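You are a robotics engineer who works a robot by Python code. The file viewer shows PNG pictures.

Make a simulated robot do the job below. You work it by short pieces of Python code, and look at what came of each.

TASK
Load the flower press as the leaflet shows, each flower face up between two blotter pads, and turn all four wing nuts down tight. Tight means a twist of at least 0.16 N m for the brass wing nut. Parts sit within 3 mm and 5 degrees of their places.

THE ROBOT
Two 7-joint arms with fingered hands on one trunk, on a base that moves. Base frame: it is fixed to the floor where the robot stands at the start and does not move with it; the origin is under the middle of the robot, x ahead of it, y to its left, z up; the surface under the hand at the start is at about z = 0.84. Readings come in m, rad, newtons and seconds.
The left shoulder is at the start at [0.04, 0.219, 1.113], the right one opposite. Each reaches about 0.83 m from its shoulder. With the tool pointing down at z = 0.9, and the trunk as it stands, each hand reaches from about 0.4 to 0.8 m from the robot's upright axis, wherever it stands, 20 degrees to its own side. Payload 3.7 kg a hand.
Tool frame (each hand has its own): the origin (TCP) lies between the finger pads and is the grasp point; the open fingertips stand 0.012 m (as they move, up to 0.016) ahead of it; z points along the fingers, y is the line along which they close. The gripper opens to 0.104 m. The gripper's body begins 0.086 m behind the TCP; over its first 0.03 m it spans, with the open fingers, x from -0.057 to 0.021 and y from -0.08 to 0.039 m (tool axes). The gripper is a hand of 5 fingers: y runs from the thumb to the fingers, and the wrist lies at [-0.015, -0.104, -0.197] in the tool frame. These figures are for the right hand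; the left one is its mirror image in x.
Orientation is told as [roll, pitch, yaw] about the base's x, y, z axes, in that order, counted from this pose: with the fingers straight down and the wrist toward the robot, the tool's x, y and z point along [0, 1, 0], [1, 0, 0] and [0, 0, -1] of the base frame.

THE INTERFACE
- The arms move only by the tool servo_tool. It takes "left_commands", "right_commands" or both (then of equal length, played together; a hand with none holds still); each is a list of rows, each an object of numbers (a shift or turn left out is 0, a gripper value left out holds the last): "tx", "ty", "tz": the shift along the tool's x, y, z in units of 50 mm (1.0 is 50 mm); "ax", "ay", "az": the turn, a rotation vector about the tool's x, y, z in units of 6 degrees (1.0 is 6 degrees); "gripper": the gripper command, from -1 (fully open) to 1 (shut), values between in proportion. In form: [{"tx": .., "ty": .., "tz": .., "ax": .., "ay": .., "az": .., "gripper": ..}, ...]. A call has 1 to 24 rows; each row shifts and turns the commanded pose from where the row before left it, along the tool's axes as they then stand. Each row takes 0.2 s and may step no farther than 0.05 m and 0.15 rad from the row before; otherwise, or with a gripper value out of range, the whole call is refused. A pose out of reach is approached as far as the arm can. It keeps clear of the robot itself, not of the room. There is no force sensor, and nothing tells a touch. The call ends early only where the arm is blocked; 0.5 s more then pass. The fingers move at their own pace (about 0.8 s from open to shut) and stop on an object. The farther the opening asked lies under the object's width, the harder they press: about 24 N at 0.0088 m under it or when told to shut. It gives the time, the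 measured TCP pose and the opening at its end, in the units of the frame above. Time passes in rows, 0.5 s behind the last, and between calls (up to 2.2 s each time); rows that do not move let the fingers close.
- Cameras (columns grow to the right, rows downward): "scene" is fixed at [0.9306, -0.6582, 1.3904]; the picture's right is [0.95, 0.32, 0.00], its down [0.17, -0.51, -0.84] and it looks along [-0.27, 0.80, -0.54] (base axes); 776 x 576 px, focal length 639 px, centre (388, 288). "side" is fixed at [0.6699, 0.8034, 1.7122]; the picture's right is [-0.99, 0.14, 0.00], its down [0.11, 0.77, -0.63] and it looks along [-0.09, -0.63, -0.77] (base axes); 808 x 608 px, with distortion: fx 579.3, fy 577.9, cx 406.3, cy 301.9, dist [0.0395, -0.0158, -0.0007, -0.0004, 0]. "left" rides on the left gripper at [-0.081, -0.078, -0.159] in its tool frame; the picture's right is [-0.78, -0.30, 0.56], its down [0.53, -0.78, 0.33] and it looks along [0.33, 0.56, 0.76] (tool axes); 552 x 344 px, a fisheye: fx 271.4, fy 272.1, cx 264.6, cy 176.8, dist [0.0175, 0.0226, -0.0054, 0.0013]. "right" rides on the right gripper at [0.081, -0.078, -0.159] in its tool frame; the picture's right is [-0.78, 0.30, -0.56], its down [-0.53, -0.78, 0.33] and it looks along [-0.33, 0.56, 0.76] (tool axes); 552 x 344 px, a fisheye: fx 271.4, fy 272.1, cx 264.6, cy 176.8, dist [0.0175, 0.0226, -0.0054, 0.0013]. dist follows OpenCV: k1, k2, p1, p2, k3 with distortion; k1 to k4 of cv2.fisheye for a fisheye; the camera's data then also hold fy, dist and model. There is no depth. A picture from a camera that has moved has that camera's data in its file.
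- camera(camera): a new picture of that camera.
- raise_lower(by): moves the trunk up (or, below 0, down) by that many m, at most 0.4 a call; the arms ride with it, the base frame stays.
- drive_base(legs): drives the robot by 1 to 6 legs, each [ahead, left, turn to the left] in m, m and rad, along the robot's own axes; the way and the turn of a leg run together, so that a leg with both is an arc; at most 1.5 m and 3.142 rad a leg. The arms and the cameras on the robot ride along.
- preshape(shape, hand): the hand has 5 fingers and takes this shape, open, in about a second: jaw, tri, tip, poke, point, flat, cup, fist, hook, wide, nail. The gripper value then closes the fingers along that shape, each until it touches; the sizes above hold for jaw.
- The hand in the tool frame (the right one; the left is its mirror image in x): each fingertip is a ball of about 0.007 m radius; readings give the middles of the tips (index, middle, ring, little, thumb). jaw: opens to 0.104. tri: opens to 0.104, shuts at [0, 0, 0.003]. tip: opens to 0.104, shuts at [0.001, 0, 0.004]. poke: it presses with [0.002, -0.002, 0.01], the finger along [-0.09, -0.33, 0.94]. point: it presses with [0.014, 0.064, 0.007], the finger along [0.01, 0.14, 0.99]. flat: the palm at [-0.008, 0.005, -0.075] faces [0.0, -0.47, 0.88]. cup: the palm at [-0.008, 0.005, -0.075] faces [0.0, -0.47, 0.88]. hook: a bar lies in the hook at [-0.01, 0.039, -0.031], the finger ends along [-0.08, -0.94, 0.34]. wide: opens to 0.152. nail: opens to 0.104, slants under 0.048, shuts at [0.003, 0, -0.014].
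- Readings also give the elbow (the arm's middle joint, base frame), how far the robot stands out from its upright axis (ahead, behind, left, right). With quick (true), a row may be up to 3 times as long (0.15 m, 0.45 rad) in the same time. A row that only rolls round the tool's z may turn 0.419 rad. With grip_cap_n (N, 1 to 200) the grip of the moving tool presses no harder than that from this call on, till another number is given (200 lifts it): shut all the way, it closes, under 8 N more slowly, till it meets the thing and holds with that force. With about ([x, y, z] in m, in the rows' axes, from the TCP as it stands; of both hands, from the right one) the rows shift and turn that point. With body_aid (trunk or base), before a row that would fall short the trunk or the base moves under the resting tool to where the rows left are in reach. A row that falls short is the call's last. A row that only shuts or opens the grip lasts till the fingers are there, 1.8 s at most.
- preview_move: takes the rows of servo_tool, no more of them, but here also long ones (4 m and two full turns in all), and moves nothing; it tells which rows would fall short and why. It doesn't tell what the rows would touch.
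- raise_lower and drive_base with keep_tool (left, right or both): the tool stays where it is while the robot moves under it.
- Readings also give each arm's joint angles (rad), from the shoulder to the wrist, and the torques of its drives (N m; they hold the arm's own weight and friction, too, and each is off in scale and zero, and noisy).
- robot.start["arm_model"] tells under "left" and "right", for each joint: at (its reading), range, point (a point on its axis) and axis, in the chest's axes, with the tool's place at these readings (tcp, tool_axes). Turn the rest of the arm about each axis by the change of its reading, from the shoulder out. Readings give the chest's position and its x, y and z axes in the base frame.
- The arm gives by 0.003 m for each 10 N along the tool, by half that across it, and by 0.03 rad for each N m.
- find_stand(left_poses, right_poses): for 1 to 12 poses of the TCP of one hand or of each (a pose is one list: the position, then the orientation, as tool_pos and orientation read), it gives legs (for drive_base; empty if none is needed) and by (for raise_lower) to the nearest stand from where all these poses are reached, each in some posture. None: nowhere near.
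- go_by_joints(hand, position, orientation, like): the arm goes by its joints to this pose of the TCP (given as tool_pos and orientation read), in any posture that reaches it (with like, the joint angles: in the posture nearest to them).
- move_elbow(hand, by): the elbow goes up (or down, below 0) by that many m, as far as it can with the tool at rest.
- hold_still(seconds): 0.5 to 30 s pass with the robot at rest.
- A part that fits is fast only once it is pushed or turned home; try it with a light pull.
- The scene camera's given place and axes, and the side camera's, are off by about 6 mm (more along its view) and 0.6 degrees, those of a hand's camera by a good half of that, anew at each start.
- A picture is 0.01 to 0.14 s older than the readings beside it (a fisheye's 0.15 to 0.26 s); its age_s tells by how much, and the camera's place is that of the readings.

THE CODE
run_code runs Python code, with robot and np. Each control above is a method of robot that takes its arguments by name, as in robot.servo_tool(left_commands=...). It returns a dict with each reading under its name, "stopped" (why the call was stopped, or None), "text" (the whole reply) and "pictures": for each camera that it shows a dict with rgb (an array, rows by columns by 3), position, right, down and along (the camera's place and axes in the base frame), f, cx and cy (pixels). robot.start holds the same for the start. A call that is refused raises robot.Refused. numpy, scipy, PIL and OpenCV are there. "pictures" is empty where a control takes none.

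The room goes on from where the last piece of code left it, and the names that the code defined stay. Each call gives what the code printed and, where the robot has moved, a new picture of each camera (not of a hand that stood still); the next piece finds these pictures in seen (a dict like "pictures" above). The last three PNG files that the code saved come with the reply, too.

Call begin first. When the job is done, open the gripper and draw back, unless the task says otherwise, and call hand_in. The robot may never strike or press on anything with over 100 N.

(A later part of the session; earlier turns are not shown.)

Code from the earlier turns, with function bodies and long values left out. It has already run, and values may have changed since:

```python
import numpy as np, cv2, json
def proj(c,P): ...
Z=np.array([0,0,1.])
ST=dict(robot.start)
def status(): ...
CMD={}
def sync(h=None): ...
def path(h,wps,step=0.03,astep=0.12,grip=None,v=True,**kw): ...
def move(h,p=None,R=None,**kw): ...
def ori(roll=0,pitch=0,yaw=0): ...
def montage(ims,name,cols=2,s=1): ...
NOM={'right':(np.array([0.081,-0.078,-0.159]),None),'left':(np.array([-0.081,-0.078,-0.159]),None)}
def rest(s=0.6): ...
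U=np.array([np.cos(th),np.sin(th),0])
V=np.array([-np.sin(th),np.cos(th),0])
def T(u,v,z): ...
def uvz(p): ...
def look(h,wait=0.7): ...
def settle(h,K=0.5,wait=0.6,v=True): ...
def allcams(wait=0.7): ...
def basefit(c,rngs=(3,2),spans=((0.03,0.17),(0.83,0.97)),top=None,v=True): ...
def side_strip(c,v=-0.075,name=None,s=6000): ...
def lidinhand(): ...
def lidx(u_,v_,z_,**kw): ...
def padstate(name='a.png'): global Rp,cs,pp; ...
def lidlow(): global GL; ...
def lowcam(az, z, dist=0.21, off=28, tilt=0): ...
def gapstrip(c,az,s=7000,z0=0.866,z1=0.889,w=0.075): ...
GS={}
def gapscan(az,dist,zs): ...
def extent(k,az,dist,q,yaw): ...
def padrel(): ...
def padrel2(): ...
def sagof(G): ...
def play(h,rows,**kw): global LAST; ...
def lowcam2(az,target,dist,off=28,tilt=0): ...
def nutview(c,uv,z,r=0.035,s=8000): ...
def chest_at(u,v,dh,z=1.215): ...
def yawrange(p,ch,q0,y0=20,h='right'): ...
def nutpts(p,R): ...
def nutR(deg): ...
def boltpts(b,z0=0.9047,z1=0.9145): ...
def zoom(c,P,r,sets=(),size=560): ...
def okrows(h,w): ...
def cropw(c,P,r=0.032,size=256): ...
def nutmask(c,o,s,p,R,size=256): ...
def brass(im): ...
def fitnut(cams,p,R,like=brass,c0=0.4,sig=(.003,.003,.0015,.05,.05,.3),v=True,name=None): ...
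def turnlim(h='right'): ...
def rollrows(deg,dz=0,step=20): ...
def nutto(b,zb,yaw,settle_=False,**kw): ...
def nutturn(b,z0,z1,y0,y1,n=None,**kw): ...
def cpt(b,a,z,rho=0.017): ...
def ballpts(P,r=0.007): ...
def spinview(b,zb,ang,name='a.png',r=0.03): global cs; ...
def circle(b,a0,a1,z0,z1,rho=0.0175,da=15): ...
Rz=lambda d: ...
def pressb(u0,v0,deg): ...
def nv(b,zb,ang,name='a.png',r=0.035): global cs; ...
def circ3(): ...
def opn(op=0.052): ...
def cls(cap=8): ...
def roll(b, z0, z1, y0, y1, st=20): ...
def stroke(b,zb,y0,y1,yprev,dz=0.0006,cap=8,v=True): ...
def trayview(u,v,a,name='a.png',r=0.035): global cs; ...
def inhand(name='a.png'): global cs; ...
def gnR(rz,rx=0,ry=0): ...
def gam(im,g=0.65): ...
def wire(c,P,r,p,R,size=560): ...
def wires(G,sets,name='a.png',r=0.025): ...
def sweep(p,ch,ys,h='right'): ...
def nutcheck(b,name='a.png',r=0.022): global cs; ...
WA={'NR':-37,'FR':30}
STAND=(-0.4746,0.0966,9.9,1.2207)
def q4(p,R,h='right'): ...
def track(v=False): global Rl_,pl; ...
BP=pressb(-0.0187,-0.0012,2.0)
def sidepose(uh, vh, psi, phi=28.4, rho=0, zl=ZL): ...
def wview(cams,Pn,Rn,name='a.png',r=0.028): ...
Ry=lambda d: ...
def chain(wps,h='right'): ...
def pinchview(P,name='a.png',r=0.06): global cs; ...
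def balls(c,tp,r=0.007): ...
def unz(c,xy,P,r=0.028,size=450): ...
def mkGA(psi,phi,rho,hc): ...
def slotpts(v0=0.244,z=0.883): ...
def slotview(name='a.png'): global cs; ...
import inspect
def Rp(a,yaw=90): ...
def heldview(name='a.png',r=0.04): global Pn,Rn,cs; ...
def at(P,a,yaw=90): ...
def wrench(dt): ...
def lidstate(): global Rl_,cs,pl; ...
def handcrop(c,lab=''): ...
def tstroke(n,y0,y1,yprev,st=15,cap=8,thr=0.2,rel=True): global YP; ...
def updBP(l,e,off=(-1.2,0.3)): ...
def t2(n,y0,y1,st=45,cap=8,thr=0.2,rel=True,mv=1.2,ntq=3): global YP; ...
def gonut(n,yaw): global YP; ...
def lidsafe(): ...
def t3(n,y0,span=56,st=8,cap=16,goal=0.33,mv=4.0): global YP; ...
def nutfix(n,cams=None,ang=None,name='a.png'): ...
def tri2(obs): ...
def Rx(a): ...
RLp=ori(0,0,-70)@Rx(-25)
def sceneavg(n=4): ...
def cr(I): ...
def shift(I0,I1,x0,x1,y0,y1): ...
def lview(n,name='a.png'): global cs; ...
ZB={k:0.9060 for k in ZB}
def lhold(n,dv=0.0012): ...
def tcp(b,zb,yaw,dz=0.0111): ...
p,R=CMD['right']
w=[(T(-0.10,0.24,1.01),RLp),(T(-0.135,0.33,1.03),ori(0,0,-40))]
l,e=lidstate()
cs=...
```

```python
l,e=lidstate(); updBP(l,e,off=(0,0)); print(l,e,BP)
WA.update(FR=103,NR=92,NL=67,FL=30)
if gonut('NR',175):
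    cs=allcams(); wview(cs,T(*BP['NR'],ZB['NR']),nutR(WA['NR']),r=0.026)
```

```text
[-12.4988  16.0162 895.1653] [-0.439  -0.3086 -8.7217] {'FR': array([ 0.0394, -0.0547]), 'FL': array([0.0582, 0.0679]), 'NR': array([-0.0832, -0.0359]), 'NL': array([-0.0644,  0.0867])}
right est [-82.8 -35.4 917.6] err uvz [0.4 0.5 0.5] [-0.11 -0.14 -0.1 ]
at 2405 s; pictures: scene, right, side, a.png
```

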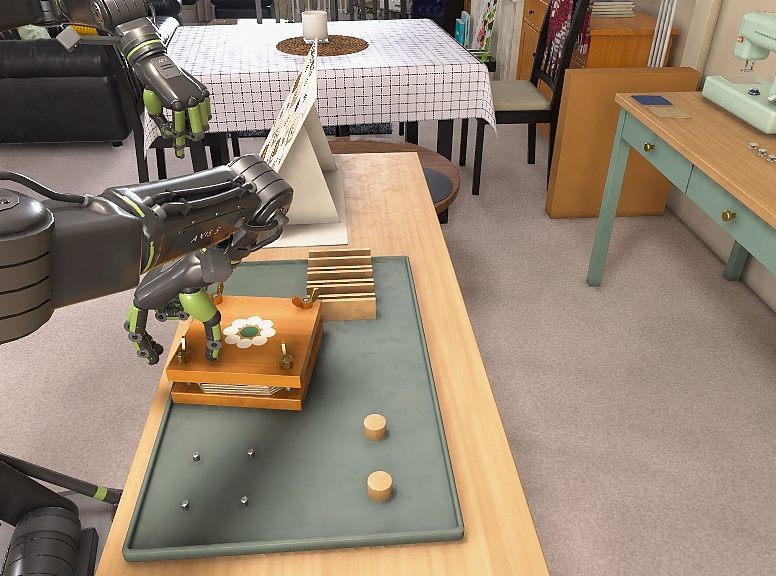

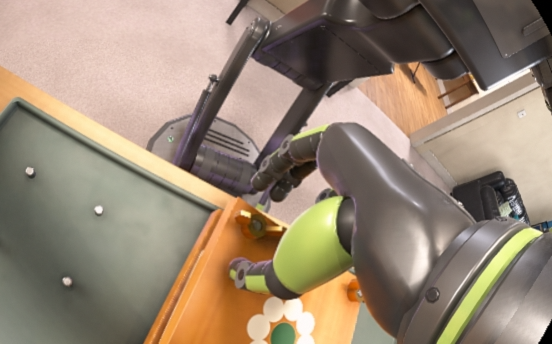

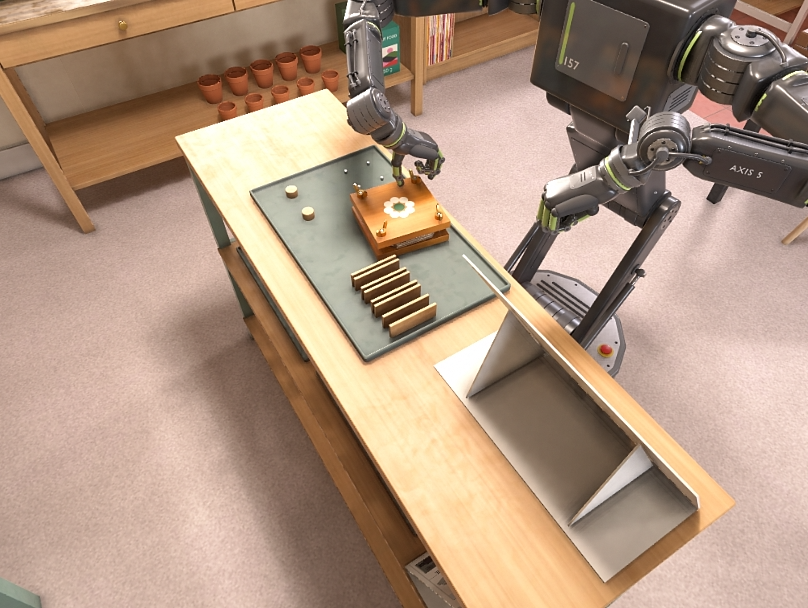

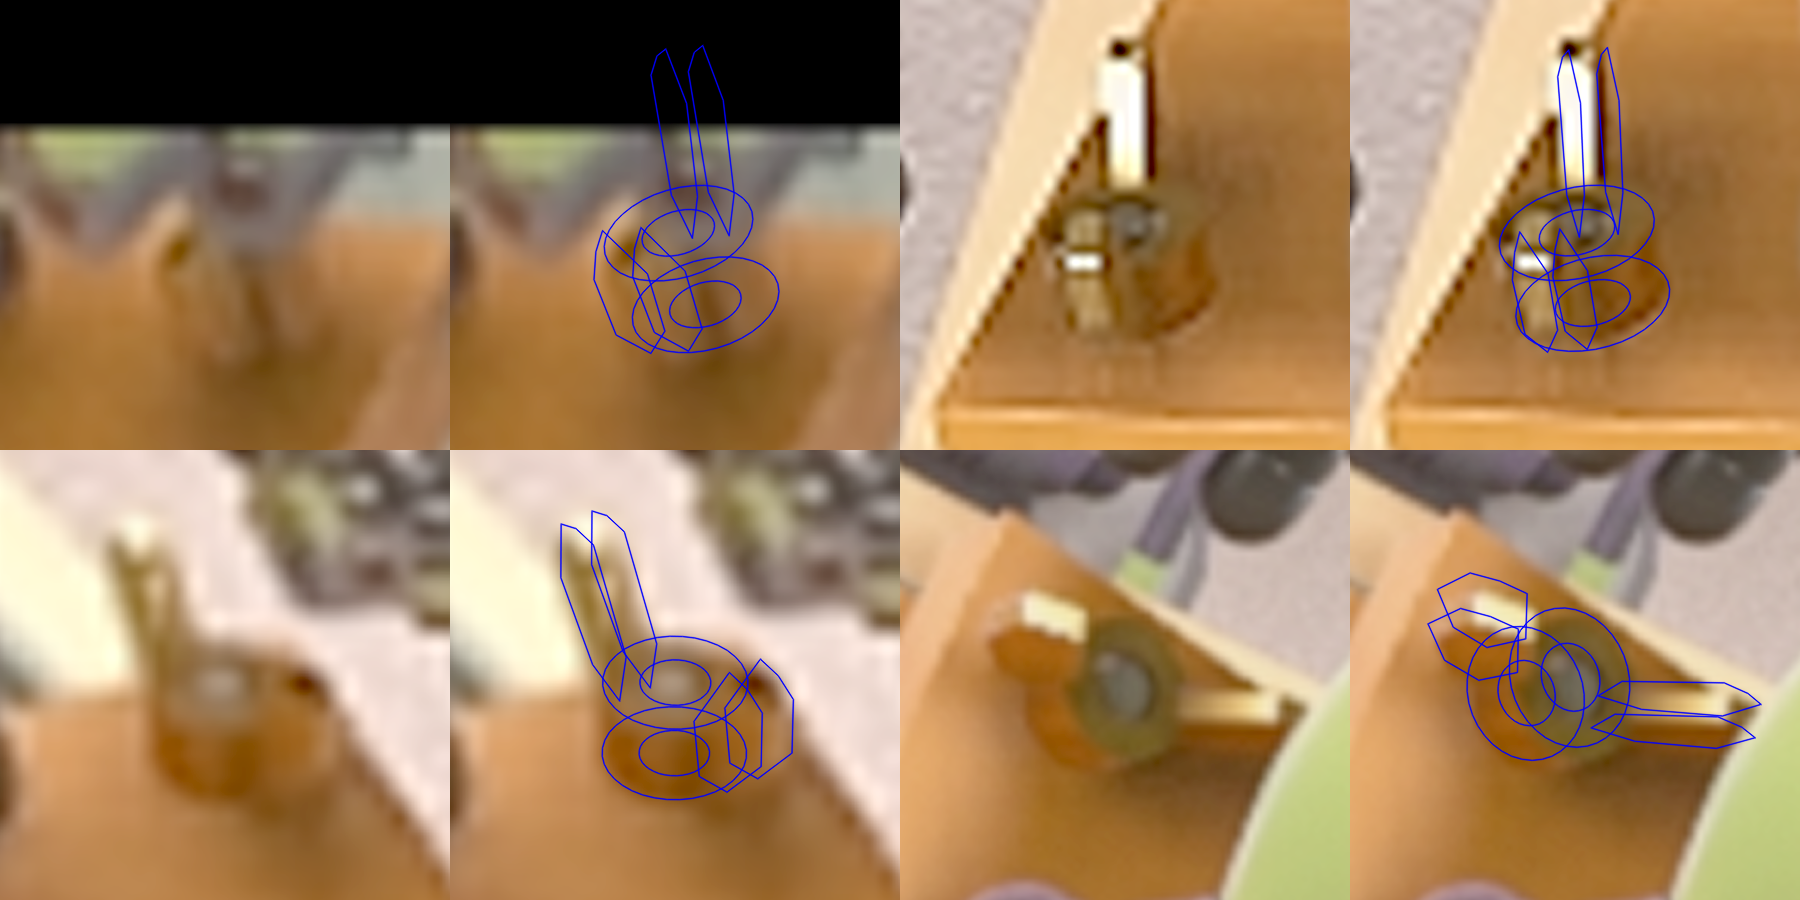

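```python
BP['NR']=np.array([-0.0824,-0.0351]); WA['NR']=95
R=ori(0,0,175); z=0.9176
move('right',T(*BP['NR'],z),R,v=False); settle('right',0.5); move('right',T(*BP['NR'],z),R,v=False)
cls(7); p0=BP['NR'].copy(); p1=np.array([-0.062,-0.062])
for f in(0.33,0.66,0.95):
    move('right',T(*(p0+(p1-p0)*f),z),ori(0,0,175+3*f),step=0.0015,v=False); settle('right',0.5); l,e=lidstate(); print(f,l.round(1),e.round(1),ST['right_opening'])
```

```text
right est [-82.6 -35.  917.7] err uvz [-0.2  0.1  0.1] [-0.1  -0.16 -0.11]
right est [-75.5 -43.1 917. ] err uvz [ 0.1  0.8 -0.6] [ 0.26  0.31 -0.03]
0.33 [ -8.   13.2 895.6] [-0.5 -0.4 -5.8] 0.0088
right est [-69.9 -51.3 917.6] err uvz [-0.9  1.5  0. ] [ 0.29 -0.07 -0.14]
0.66 [ -5.5   9.5 895.8] [-0.4  0.1 -3.2] 0.0088
right est [-64.3 -60.3 917.7] err uvz [-1.2  0.4  0.1] [-0.07  0.21  0.06]
0.95 [ -3.3   5.3 895.7] [-0.3 -0.1  0.7] 0.0086
at 2416 s; pictures: scene, right, side
```

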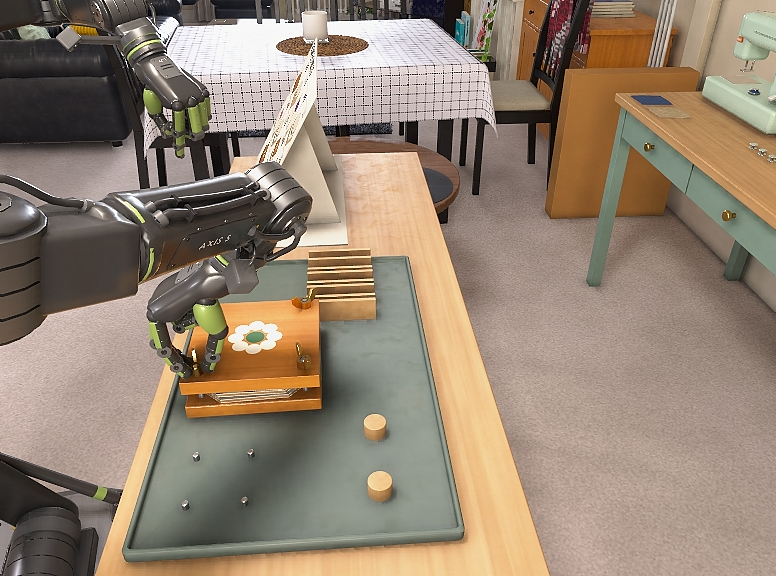

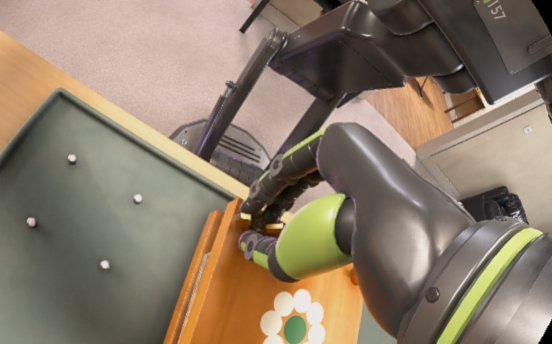

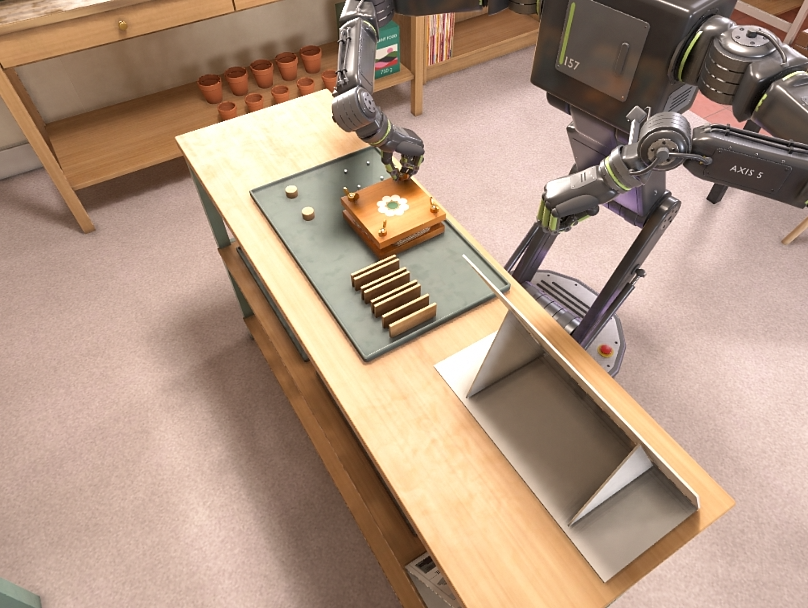

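```python
opn(); YP=177.85; l,e=lidstate(); print(l,e); updBP(l,e,off=(0,0))
dy=e[2]+8.7; WA.update(FR=103+dy,NR=95+dy,NL=67+dy,FL=30+dy); print(WA)
if gonut('FR',12):
    l,e=lidstate(); print(l,e); nutfix('FR')
```

```text
[ -3.4659   5.127  895.6013] [-0.3273 -0.2625  0.5348]
{'NR': np.float64(104.23477023750809), 'FR': np.float64(112.23477023750809), 'FL': np.float64(39.23477023750809), 'NL': np.float64(76.23477023750809)}
right est [ 59.  -55.1 916.6] err uvz [-0.1  1.2 -0.5] [-0.08 -0.02 -0.18]
[ -3.3637   4.6747 895.5935] [-0.3919  0.1279  0.6453]
at 2429 s; pictures: scene, right, side, a.png
```

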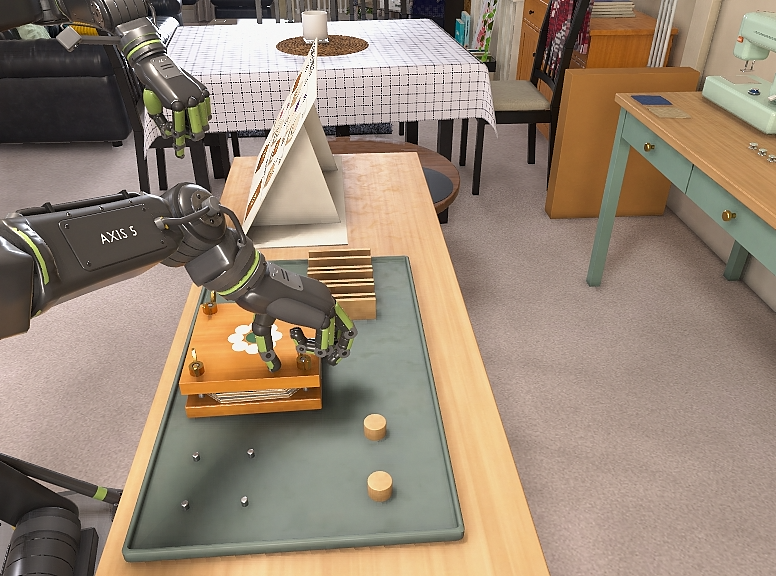

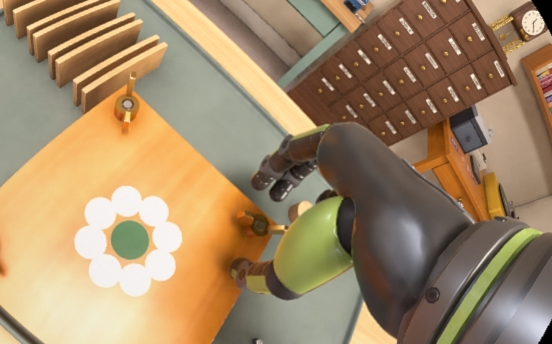

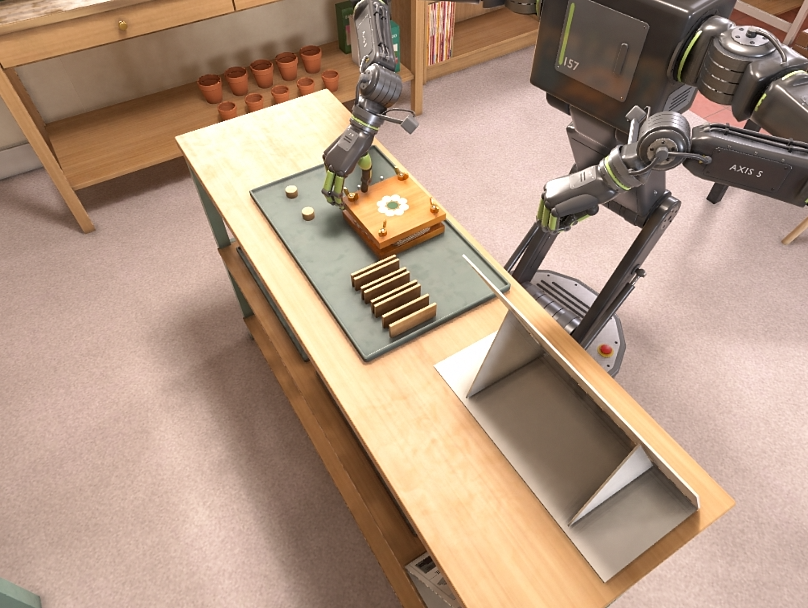

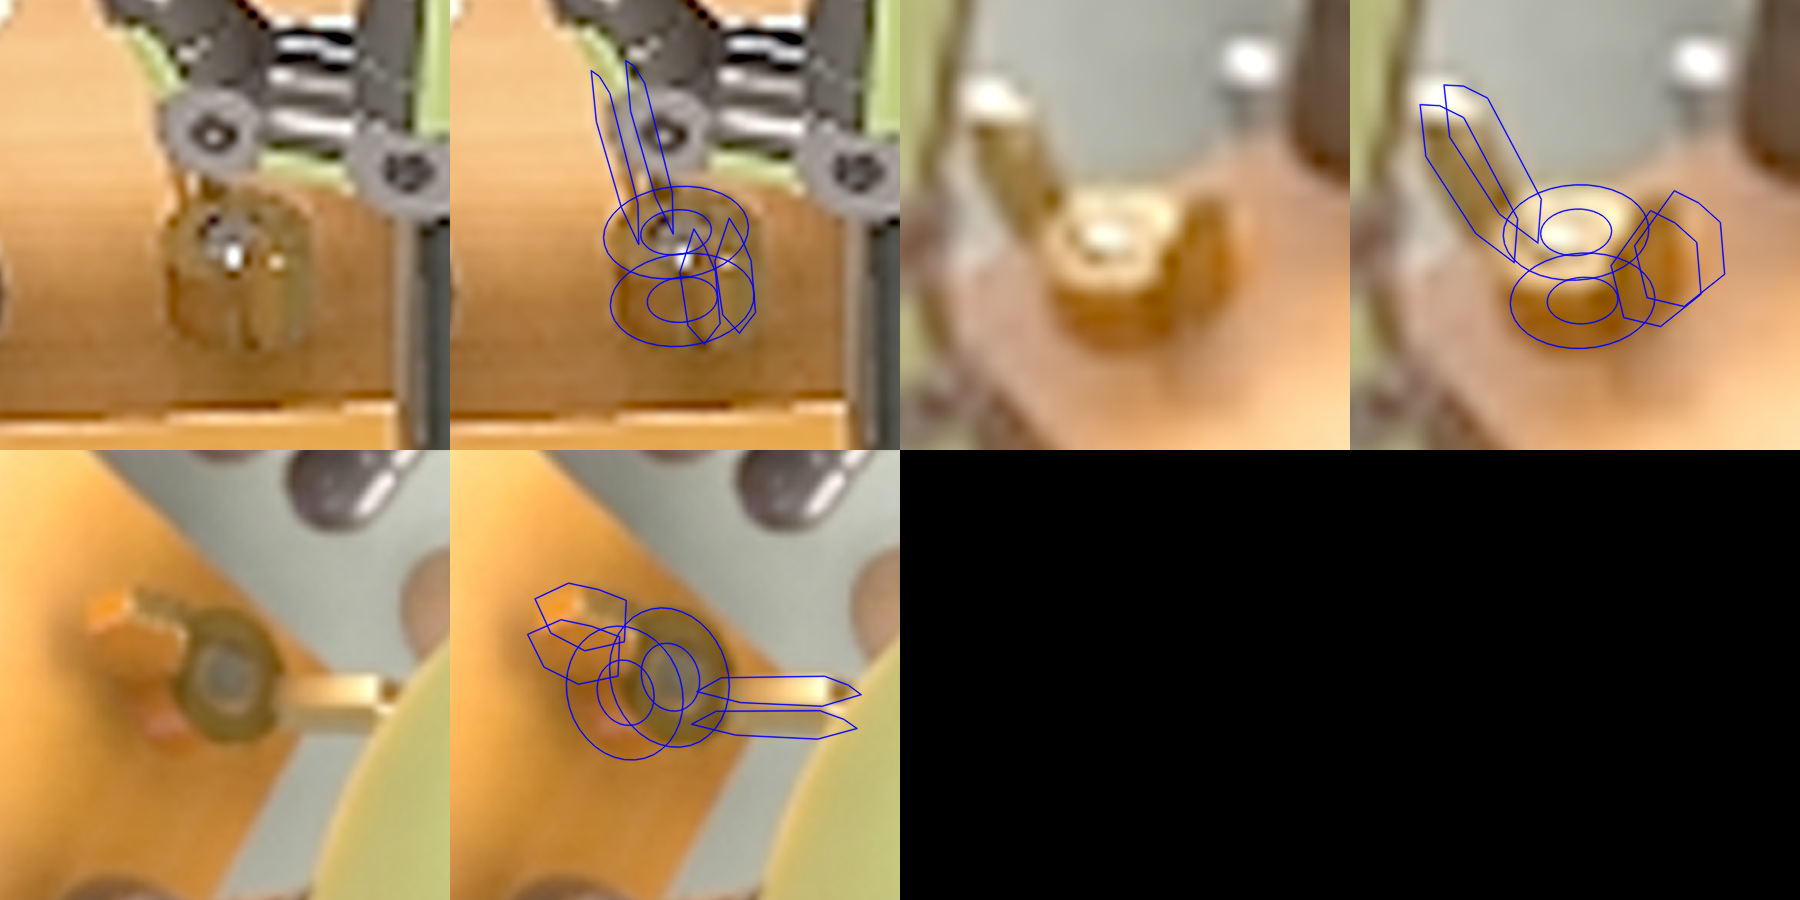

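```python
BP['FR']=np.array([0.0601,-0.0572]); R=ori(0,0,12); z=0.9176
move('right',T(*BP['FR'],z),R,v=False); settle('right',0.5); move('right',T(*BP['FR'],z),R,v=False)
cls(7); l,e=lidstate(); print(l.round(1),e.round(1)); pt=BP['FR'].copy()
for k in range(3):
    a=np.radians(e[2]); fr=l[:2]+np.array([[np.cos(a),-np.sin(a)],[np.sin(a),np.cos(a)]])@[62,-62]; d=(np.array([62,-62])-fr)/1e3
    if np.linalg.norm(d)<0.0009: break
    pt=pt+0.9*d; move('right',T(*pt,z),R,step=0.0015,v=False); rest(0.5); l,e=lidstate(); print(l.round(1),e.round(1))
opn(); p,R=CMD['right']; path('right',[(p+[0,0,0.05],R)],step=0.012)
l,e=lidstate(); print(l.round(1),e.round(1))
```

```text
right est [ 60.  -58.  917.6] err uvz [-0.1 -0.8  0. ] [-0.08 -0.03 -0.2 ]
[ -3.6   4.1 895.5] [-0.8  0.5  0.6]
[ -3.3   4.5 895.7] [-0.6  0.   0.5]
[ -0.1   1.3 895.8] [-0.3 -0.1 -0.2]
[ -0.1   1.2 895.9] [-0.3 -0.1 -0.2]
right at [ 0.6543 -0.1498  0.9687] err mm [-0.4 -1.8  1.1] deg [-0.08  0.01 -0.15] op 0.0523
[ -0.4   0.9 895.9] [-0.4  0.1 -0.1]
at 2440 s; pictures: scene, right, side
```

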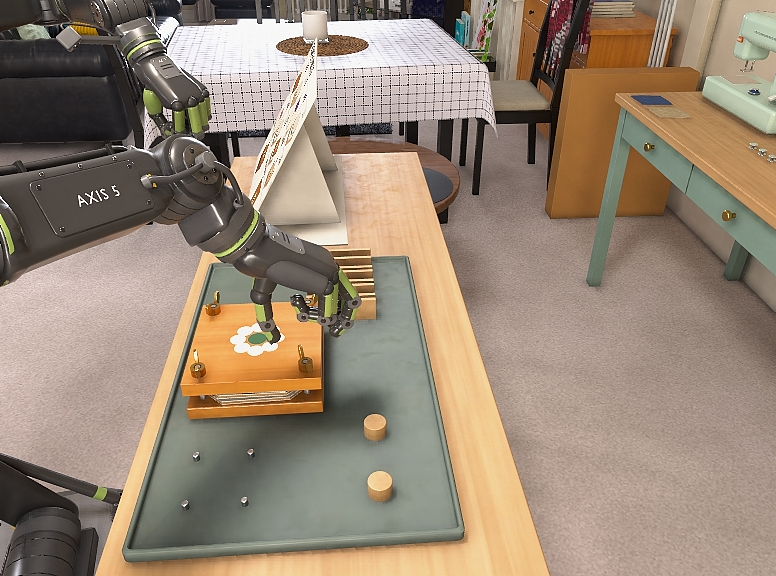

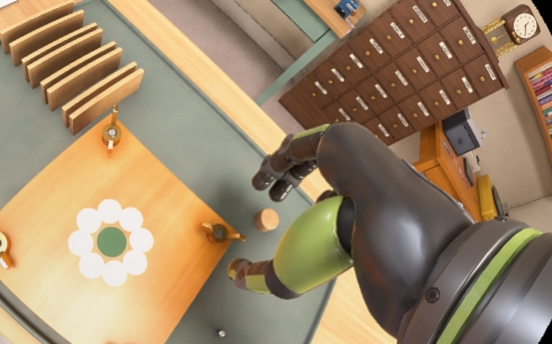

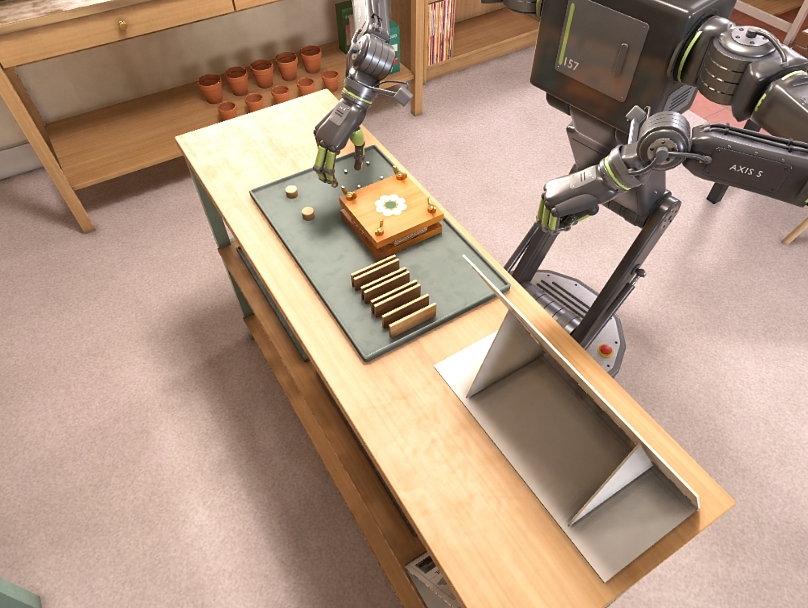

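```python
for az,L in GS.items():
    print(az,[(uvz(c['position'])*1e3).round(0).tolist() for c in L], L[0]['q'] if 'q' in L[0] else None, np.array(L[0].get('chest',0)) if 'chest' in L[0] else '')
ims=[gapstrip(L[len(L)//2],az) for az,L in GS.items()]+[gapstrip(L[0],az) for az,L in GS.items()]
montage(ims,'a.png',cols=1)
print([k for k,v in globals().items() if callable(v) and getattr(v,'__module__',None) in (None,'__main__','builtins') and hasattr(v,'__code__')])
print(STAND, ST['chest position'])
```

```text
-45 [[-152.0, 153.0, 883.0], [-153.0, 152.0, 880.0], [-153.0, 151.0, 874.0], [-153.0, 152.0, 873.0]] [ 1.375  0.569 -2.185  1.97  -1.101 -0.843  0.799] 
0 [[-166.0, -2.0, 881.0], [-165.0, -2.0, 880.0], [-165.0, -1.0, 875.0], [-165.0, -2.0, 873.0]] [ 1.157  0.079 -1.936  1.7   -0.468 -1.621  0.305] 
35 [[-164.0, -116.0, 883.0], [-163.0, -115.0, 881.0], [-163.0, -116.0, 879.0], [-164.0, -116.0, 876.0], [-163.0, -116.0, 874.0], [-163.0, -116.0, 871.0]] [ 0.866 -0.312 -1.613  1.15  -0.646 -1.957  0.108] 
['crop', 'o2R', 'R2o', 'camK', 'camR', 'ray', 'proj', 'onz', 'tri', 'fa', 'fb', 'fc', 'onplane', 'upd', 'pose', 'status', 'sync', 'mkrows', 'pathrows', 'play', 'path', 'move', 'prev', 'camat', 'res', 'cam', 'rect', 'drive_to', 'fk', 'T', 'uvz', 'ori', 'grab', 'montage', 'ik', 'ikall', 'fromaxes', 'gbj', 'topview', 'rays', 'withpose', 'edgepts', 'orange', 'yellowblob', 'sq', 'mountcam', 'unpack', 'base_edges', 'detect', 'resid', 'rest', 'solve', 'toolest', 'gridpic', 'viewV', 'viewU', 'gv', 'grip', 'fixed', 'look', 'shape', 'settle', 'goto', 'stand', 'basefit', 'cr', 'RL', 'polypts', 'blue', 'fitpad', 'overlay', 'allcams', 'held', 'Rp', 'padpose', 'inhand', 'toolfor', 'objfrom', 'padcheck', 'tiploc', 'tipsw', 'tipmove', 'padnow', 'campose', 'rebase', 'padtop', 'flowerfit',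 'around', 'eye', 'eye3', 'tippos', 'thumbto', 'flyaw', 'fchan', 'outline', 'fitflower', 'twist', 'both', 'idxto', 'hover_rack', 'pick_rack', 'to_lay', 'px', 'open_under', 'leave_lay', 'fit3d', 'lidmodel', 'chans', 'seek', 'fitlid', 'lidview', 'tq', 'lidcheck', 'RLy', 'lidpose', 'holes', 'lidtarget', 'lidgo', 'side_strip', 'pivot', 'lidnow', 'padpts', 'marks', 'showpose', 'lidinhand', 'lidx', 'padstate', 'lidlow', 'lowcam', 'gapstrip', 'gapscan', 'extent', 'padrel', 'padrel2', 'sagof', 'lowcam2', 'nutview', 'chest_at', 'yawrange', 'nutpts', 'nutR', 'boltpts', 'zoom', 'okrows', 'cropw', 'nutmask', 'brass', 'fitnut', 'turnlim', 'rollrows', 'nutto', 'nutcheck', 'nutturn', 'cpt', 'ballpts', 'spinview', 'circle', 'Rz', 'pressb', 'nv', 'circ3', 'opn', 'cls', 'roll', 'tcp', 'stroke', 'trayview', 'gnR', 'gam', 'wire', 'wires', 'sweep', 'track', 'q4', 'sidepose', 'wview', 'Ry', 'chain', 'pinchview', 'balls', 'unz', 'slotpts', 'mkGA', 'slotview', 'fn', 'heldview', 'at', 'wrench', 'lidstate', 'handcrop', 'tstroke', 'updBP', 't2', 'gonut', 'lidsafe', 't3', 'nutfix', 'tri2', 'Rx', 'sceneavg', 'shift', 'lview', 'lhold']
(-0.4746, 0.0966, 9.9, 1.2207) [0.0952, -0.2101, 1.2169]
at 2440 s; pictures: a.png
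```

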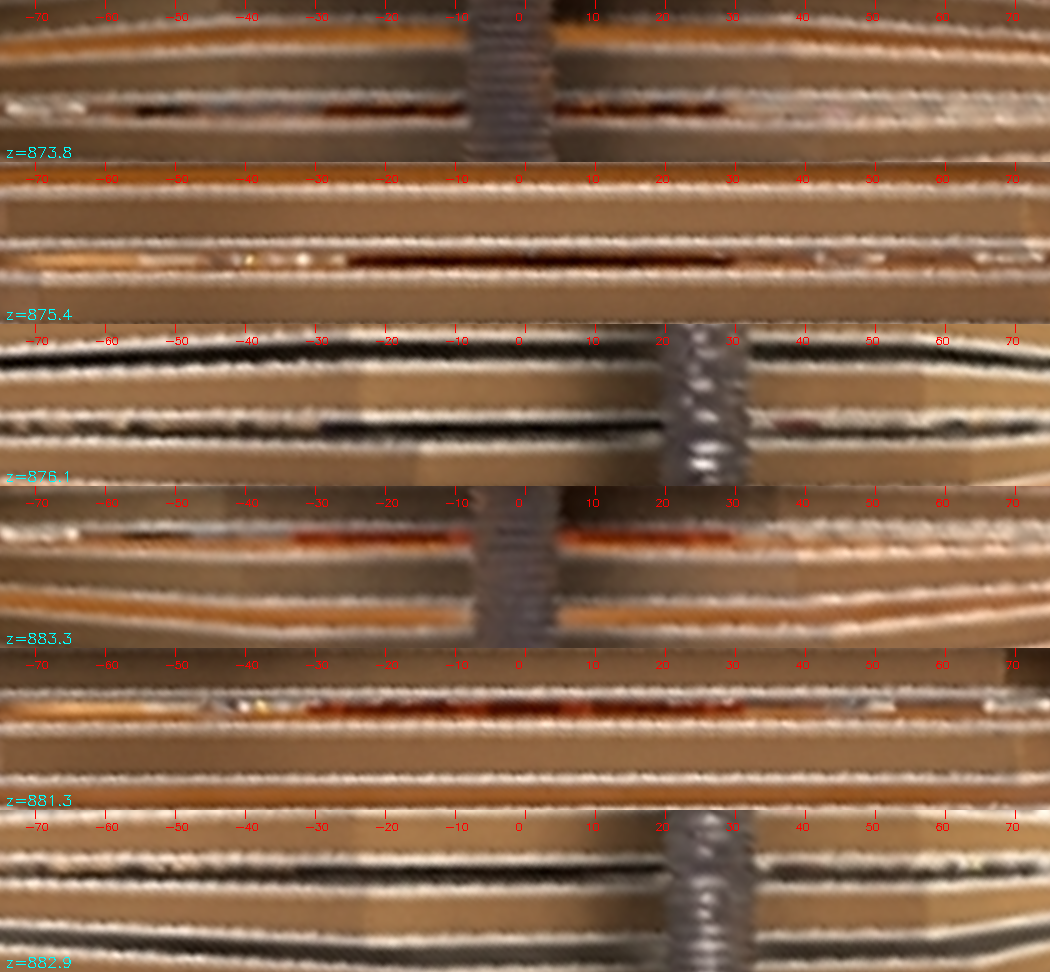

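```python
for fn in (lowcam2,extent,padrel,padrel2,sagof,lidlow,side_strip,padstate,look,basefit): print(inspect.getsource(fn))
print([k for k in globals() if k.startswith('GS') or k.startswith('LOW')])
status()
```

```text
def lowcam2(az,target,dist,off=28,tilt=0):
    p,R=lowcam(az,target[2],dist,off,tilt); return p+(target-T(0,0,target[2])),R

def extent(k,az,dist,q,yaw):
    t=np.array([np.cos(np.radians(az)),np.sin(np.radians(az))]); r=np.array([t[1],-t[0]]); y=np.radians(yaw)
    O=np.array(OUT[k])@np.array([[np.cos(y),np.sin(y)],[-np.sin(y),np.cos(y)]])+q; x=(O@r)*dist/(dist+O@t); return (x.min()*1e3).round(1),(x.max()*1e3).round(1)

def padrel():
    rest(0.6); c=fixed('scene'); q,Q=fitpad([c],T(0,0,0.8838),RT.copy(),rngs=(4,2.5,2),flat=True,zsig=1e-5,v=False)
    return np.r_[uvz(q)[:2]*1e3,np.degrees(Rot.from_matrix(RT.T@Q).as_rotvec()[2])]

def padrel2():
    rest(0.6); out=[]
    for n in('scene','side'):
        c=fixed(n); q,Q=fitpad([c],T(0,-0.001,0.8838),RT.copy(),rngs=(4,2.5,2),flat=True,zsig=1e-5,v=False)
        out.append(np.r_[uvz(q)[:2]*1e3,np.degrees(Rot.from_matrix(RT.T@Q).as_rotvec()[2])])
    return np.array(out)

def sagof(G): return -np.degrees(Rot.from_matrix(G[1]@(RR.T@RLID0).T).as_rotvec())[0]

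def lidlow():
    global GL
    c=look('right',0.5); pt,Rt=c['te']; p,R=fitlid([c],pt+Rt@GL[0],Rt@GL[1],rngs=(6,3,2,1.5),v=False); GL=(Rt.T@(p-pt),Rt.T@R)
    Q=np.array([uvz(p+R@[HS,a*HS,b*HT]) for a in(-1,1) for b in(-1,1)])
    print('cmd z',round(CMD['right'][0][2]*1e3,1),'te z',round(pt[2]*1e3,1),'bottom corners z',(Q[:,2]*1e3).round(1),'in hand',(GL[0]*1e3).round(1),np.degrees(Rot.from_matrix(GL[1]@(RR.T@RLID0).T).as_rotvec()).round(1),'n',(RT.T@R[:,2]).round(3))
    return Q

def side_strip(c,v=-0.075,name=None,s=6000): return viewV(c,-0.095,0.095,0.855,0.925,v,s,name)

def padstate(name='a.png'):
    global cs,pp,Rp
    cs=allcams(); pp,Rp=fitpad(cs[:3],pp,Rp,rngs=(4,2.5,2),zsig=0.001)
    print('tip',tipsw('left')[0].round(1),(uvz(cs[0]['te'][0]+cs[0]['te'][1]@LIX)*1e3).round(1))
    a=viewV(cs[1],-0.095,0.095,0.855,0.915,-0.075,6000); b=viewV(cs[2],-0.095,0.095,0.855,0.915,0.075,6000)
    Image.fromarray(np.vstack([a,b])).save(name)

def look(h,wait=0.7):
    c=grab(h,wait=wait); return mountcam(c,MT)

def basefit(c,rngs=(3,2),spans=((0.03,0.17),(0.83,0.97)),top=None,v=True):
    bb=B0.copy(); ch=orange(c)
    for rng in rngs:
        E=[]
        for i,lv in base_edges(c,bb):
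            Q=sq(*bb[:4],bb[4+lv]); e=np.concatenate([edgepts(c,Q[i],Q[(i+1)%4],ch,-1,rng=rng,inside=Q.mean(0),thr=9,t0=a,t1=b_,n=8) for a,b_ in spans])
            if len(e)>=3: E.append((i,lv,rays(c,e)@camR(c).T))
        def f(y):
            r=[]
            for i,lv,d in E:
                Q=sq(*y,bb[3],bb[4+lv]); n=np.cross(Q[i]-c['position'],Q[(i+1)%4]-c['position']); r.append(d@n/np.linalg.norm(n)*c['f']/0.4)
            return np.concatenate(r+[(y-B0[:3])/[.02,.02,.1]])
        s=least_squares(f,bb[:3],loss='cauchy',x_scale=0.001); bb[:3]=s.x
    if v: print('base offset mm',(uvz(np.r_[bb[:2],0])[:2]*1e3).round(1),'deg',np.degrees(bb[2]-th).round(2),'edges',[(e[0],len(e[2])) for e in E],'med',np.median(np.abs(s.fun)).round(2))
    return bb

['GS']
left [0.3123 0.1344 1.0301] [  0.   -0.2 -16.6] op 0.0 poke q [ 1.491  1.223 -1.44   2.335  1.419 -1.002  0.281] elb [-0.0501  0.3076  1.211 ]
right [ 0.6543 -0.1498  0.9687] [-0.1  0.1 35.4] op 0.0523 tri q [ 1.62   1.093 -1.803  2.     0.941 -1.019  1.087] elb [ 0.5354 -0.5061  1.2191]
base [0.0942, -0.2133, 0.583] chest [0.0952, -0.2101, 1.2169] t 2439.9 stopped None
at 2440 s; pictures: none, as the robot has not moved
```

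```python
w=[(T(0.03,-0.12,1.02),ori(0,0,20)),(T(-0.06,-0.27,1.04),ori(0,0,30))]
if okrows('right',w): path('right',w)
GS0=dict(GS)
import itertools
BOX=np.array(list(itertools.product(np.linspace(-0.024,0.058,3),np.linspace(-0.055,0.041,5),np.linspace(-0.129,0.01,8))))
c_=dict(GS0[0][0])
for az,dist,tilt in [(-45,0.215,0),(-45,0.215,-6),(0,0.19,-6),(0,0.21,-6),(35,0.22,-6),(35,0.24,-6)]:
    p,R=lowcam(az,0.873,dist,tilt=tilt); Q=np.array([uvz(x) for x in p+BOX@R.T]); m=(np.abs(Q[:,:2])<0.10).all(1)
    cp=p+R@NOM['left'][0]; Rc=R@NOM['left'][1]; t=U*np.cos(np.radians(az))+V*np.sin(np.radians(az)); r=np.cross(t,Z)
    c_.update(position=cp,right=Rc[:,0],down=Rc[:,1],along=Rc[:,2])
    print(az,dist,tilt,'tcp',uvz(p).round(3),'min z over press',Q[m,2].min().round(3) if m.any() else None,'cam',uvz(cp).round(3),'px',proj(c_,np.array([T(0,0,0.877)+x*r for x in(-0.1,0,0.1)])).round(0).tolist())
```

```text
right at [ 0.6218 -0.3857  1.0404] err mm [ 1.2 -1.5  0.4] deg [ 0.47 -0.13  0.18] op 0.0526
-45 0.215 0 tcp [-0.021  0.028  0.954] min z over press 0.93 cam [-0.15   0.15   0.873] px [[420.0, 267.0], [358.0, 160.0], [287.0, 60.0]]
-45 0.215 -6 tcp [-0.029  0.031  0.97 ] min z over press 0.939 cam [-0.15   0.15   0.873] px [[447.0, 252.0], [379.0, 146.0], [301.0, 49.0]]
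0 0.19 -6 tcp [-0.018  0.001  0.97 ] min z over press 0.935 cam [-0.187 -0.     0.873] px [[454.0, 265.0], [379.0, 146.0], [291.0, 39.0]]
0 0.21 -6 tcp [-0.038  0.001  0.97 ] min z over press 0.937 cam [-0.207 -0.     0.873] px [[448.0, 254.0], [379.0, 146.0], [299.0, 48.0]]
35 0.22 -6 tcp [-0.04  -0.026  0.97 ] min z over press 0.939 cam [-0.177 -0.124  0.873] px [[446.0, 249.0], [379.0, 146.0], [303.0, 51.0]]
35 0.24 -6 tcp [-0.056 -0.038  0.97 ] min z over press 0.939 cam [-0.194 -0.136  0.873] px [[441.0, 241.0], [380.0, 145.0], [310.0, 58.0]]
at 2442 s; pictures: scene, right, side
```

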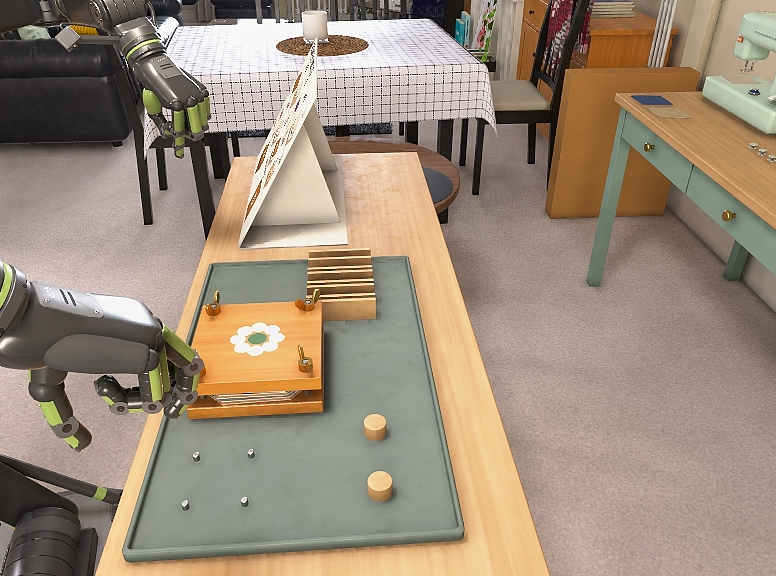

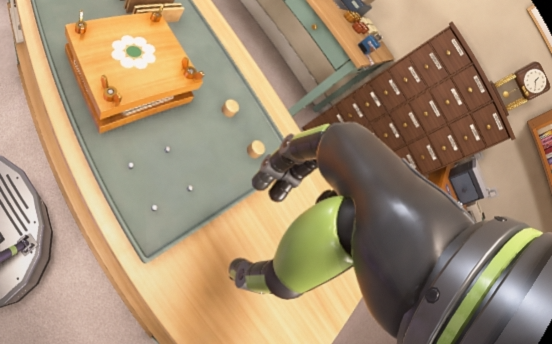

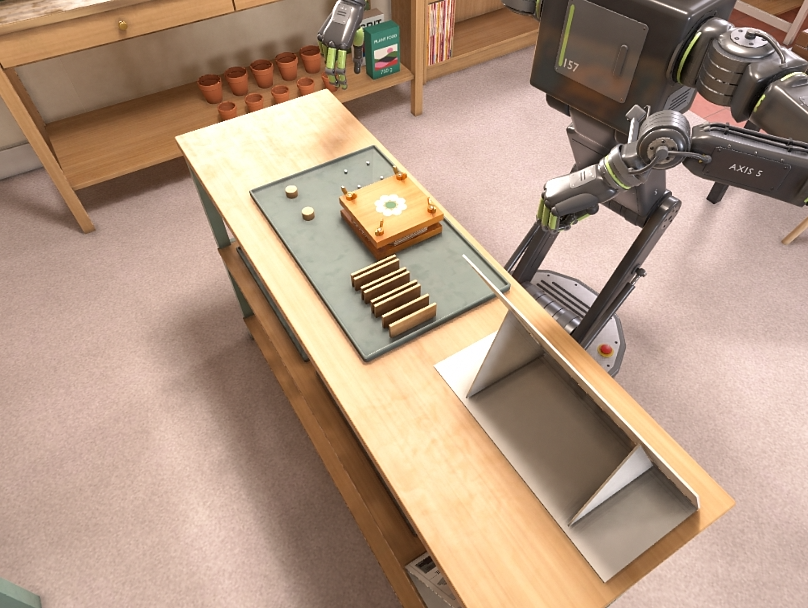

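```python
TL=-12
def lc(az,z,dist): return lowcam(az,z,dist,tilt=TL)
sync('left')
w=[(T(-0.11,0.22,1.10),ori(0,0,-40)),lc(-45,0.99,0.225),lc(-45,0.90,0.22)]
chain(w+[lc(-45,0.873,0.22),lc(-45,0.92,0.22),lc(-20,0.92,0.21),lc(0,0.92,0.19),lc(0,0.873,0.19),lc(0,0.92,0.19),lc(30,0.92,0.22),lc(30,0.873,0.22)],'left')
print(okrows('left',w))
```

```text
[ 1.67  0.8  -1.4   2.24  1.42 -1.19  0.64] 0.0 elbow [-0.279  0.571  1.25 ] wrist [-0.18   0.299  1.297]
[ 0.63  0.4  -1.17  2.15 -0.2  -0.34 -0.78] 0.0 elbow [-0.309  0.457  0.986] wrist [-0.204  0.199  1.076]
[ 0.39  0.36 -1.1   1.93 -0.4  -0.06 -0.78] 0.0 elbow [-0.365  0.434  0.944] wrist [-0.201  0.195  0.986]
[ 0.32  0.33 -1.06  1.86 -0.46  0.03 -0.79] 0.0 elbow [-0.383  0.424  0.934] wrist [-0.201  0.195  0.959]
[ 0.45  0.38 -1.13  1.98 -0.42 -0.13 -0.72] 0.0 elbow [-0.351  0.442  0.954] wrist [-0.201  0.195  1.006]
[ 0.42  0.11 -1.33  1.92 -1.03 -0.76 -0.41] 0.0 elbow [-0.343  0.359  0.933] wrist [-0.255  0.089  1.006]
[ 0.46 -0.16 -1.41  1.63 -1.19 -1.15 -0.35] 0.0 elbow [-0.321  0.274  0.945] wrist [-0.25  -0.004  1.006]
[ 0.4  -0.15 -1.42  1.51 -1.31 -1.11 -0.2 ] 0.0 elbow [-0.337  0.276  0.937] wrist [-0.25  -0.004  0.959]
[ 0.46 -0.16 -1.41  1.63 -1.19 -1.15 -0.35] 0.0 elbow [-0.321  0.274  0.945] wrist [-0.25  -0.004  1.006]
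[ 0.56 -0.4  -1.57  1.31 -1.19 -1.65 -0.29] 0.0281 elbow [-0.297  0.206  0.982] wrist [-0.258 -0.085  1.001]
[ 0.48 -0.4  -1.57  1.2  -1.25 -1.61 -0.18] 0.0276 elbow [-0.316  0.202  0.97 ] wrist [-0.26  -0.086  0.96 ]
True
at 2442 s; pictures: scene, side
```

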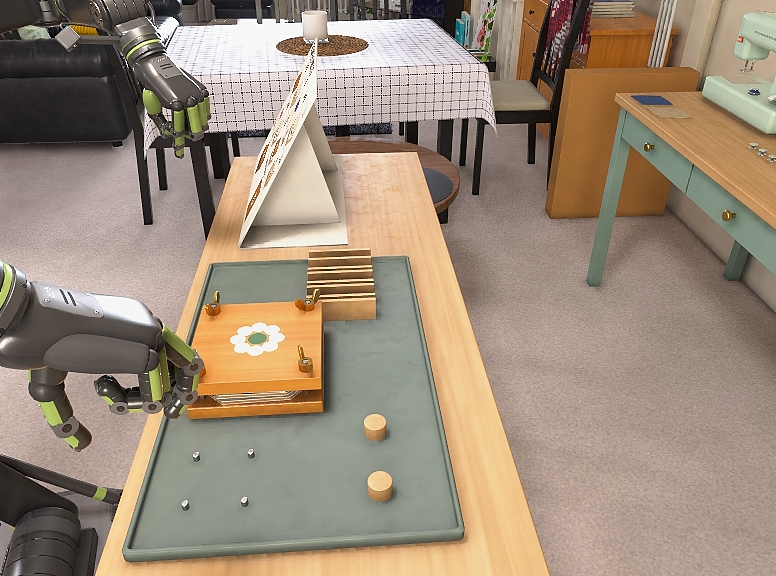

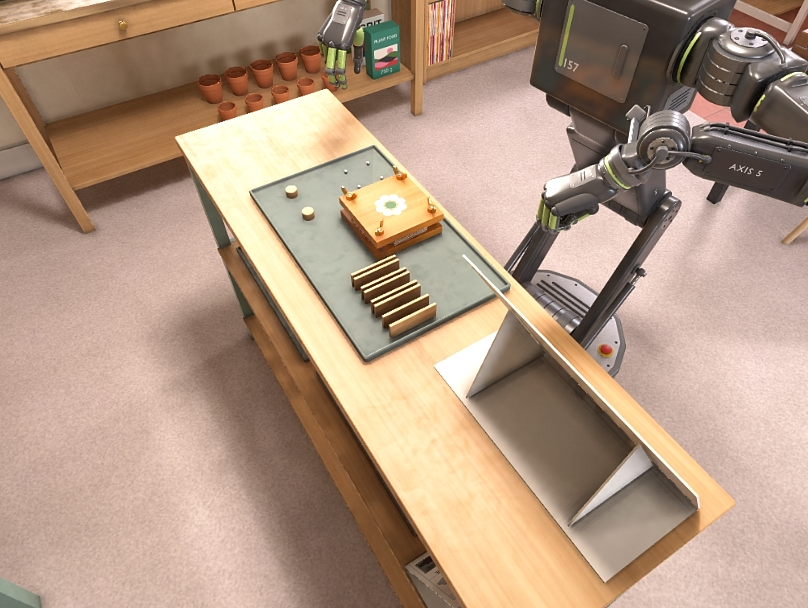

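```python
def scan(az,dist,zs):
    out=[]
    for z in zs:
        if not move('left',*lc(az,z,dist),step=0.01,v=False): break
        out.append(look('left'))
    GS[az]=out; return out
if okrows('left',w):
    path('left',w); settle('left',0.7)
    L=scan(-45,0.22,[0.884,0.882,0.880,0.876,0.874,0.872])
    montage([gapstrip(c,-45,z0=0.862,z1=0.893,w=0.105,s=7000) for c in L],'a.png',cols=1)
```

```text
left at [ 0.5141 -0.0932  1.0129] err mm [1.3 2.  0.4] deg [-0.03 -0.22  0.08] op 0.0
left est [ -41.1   39.7 1012.8] err uvz [2.4 1.7 0.2] [-0.1  -0.12  0.06]
at 2457 s; pictures: scene, left, side, a.png
```

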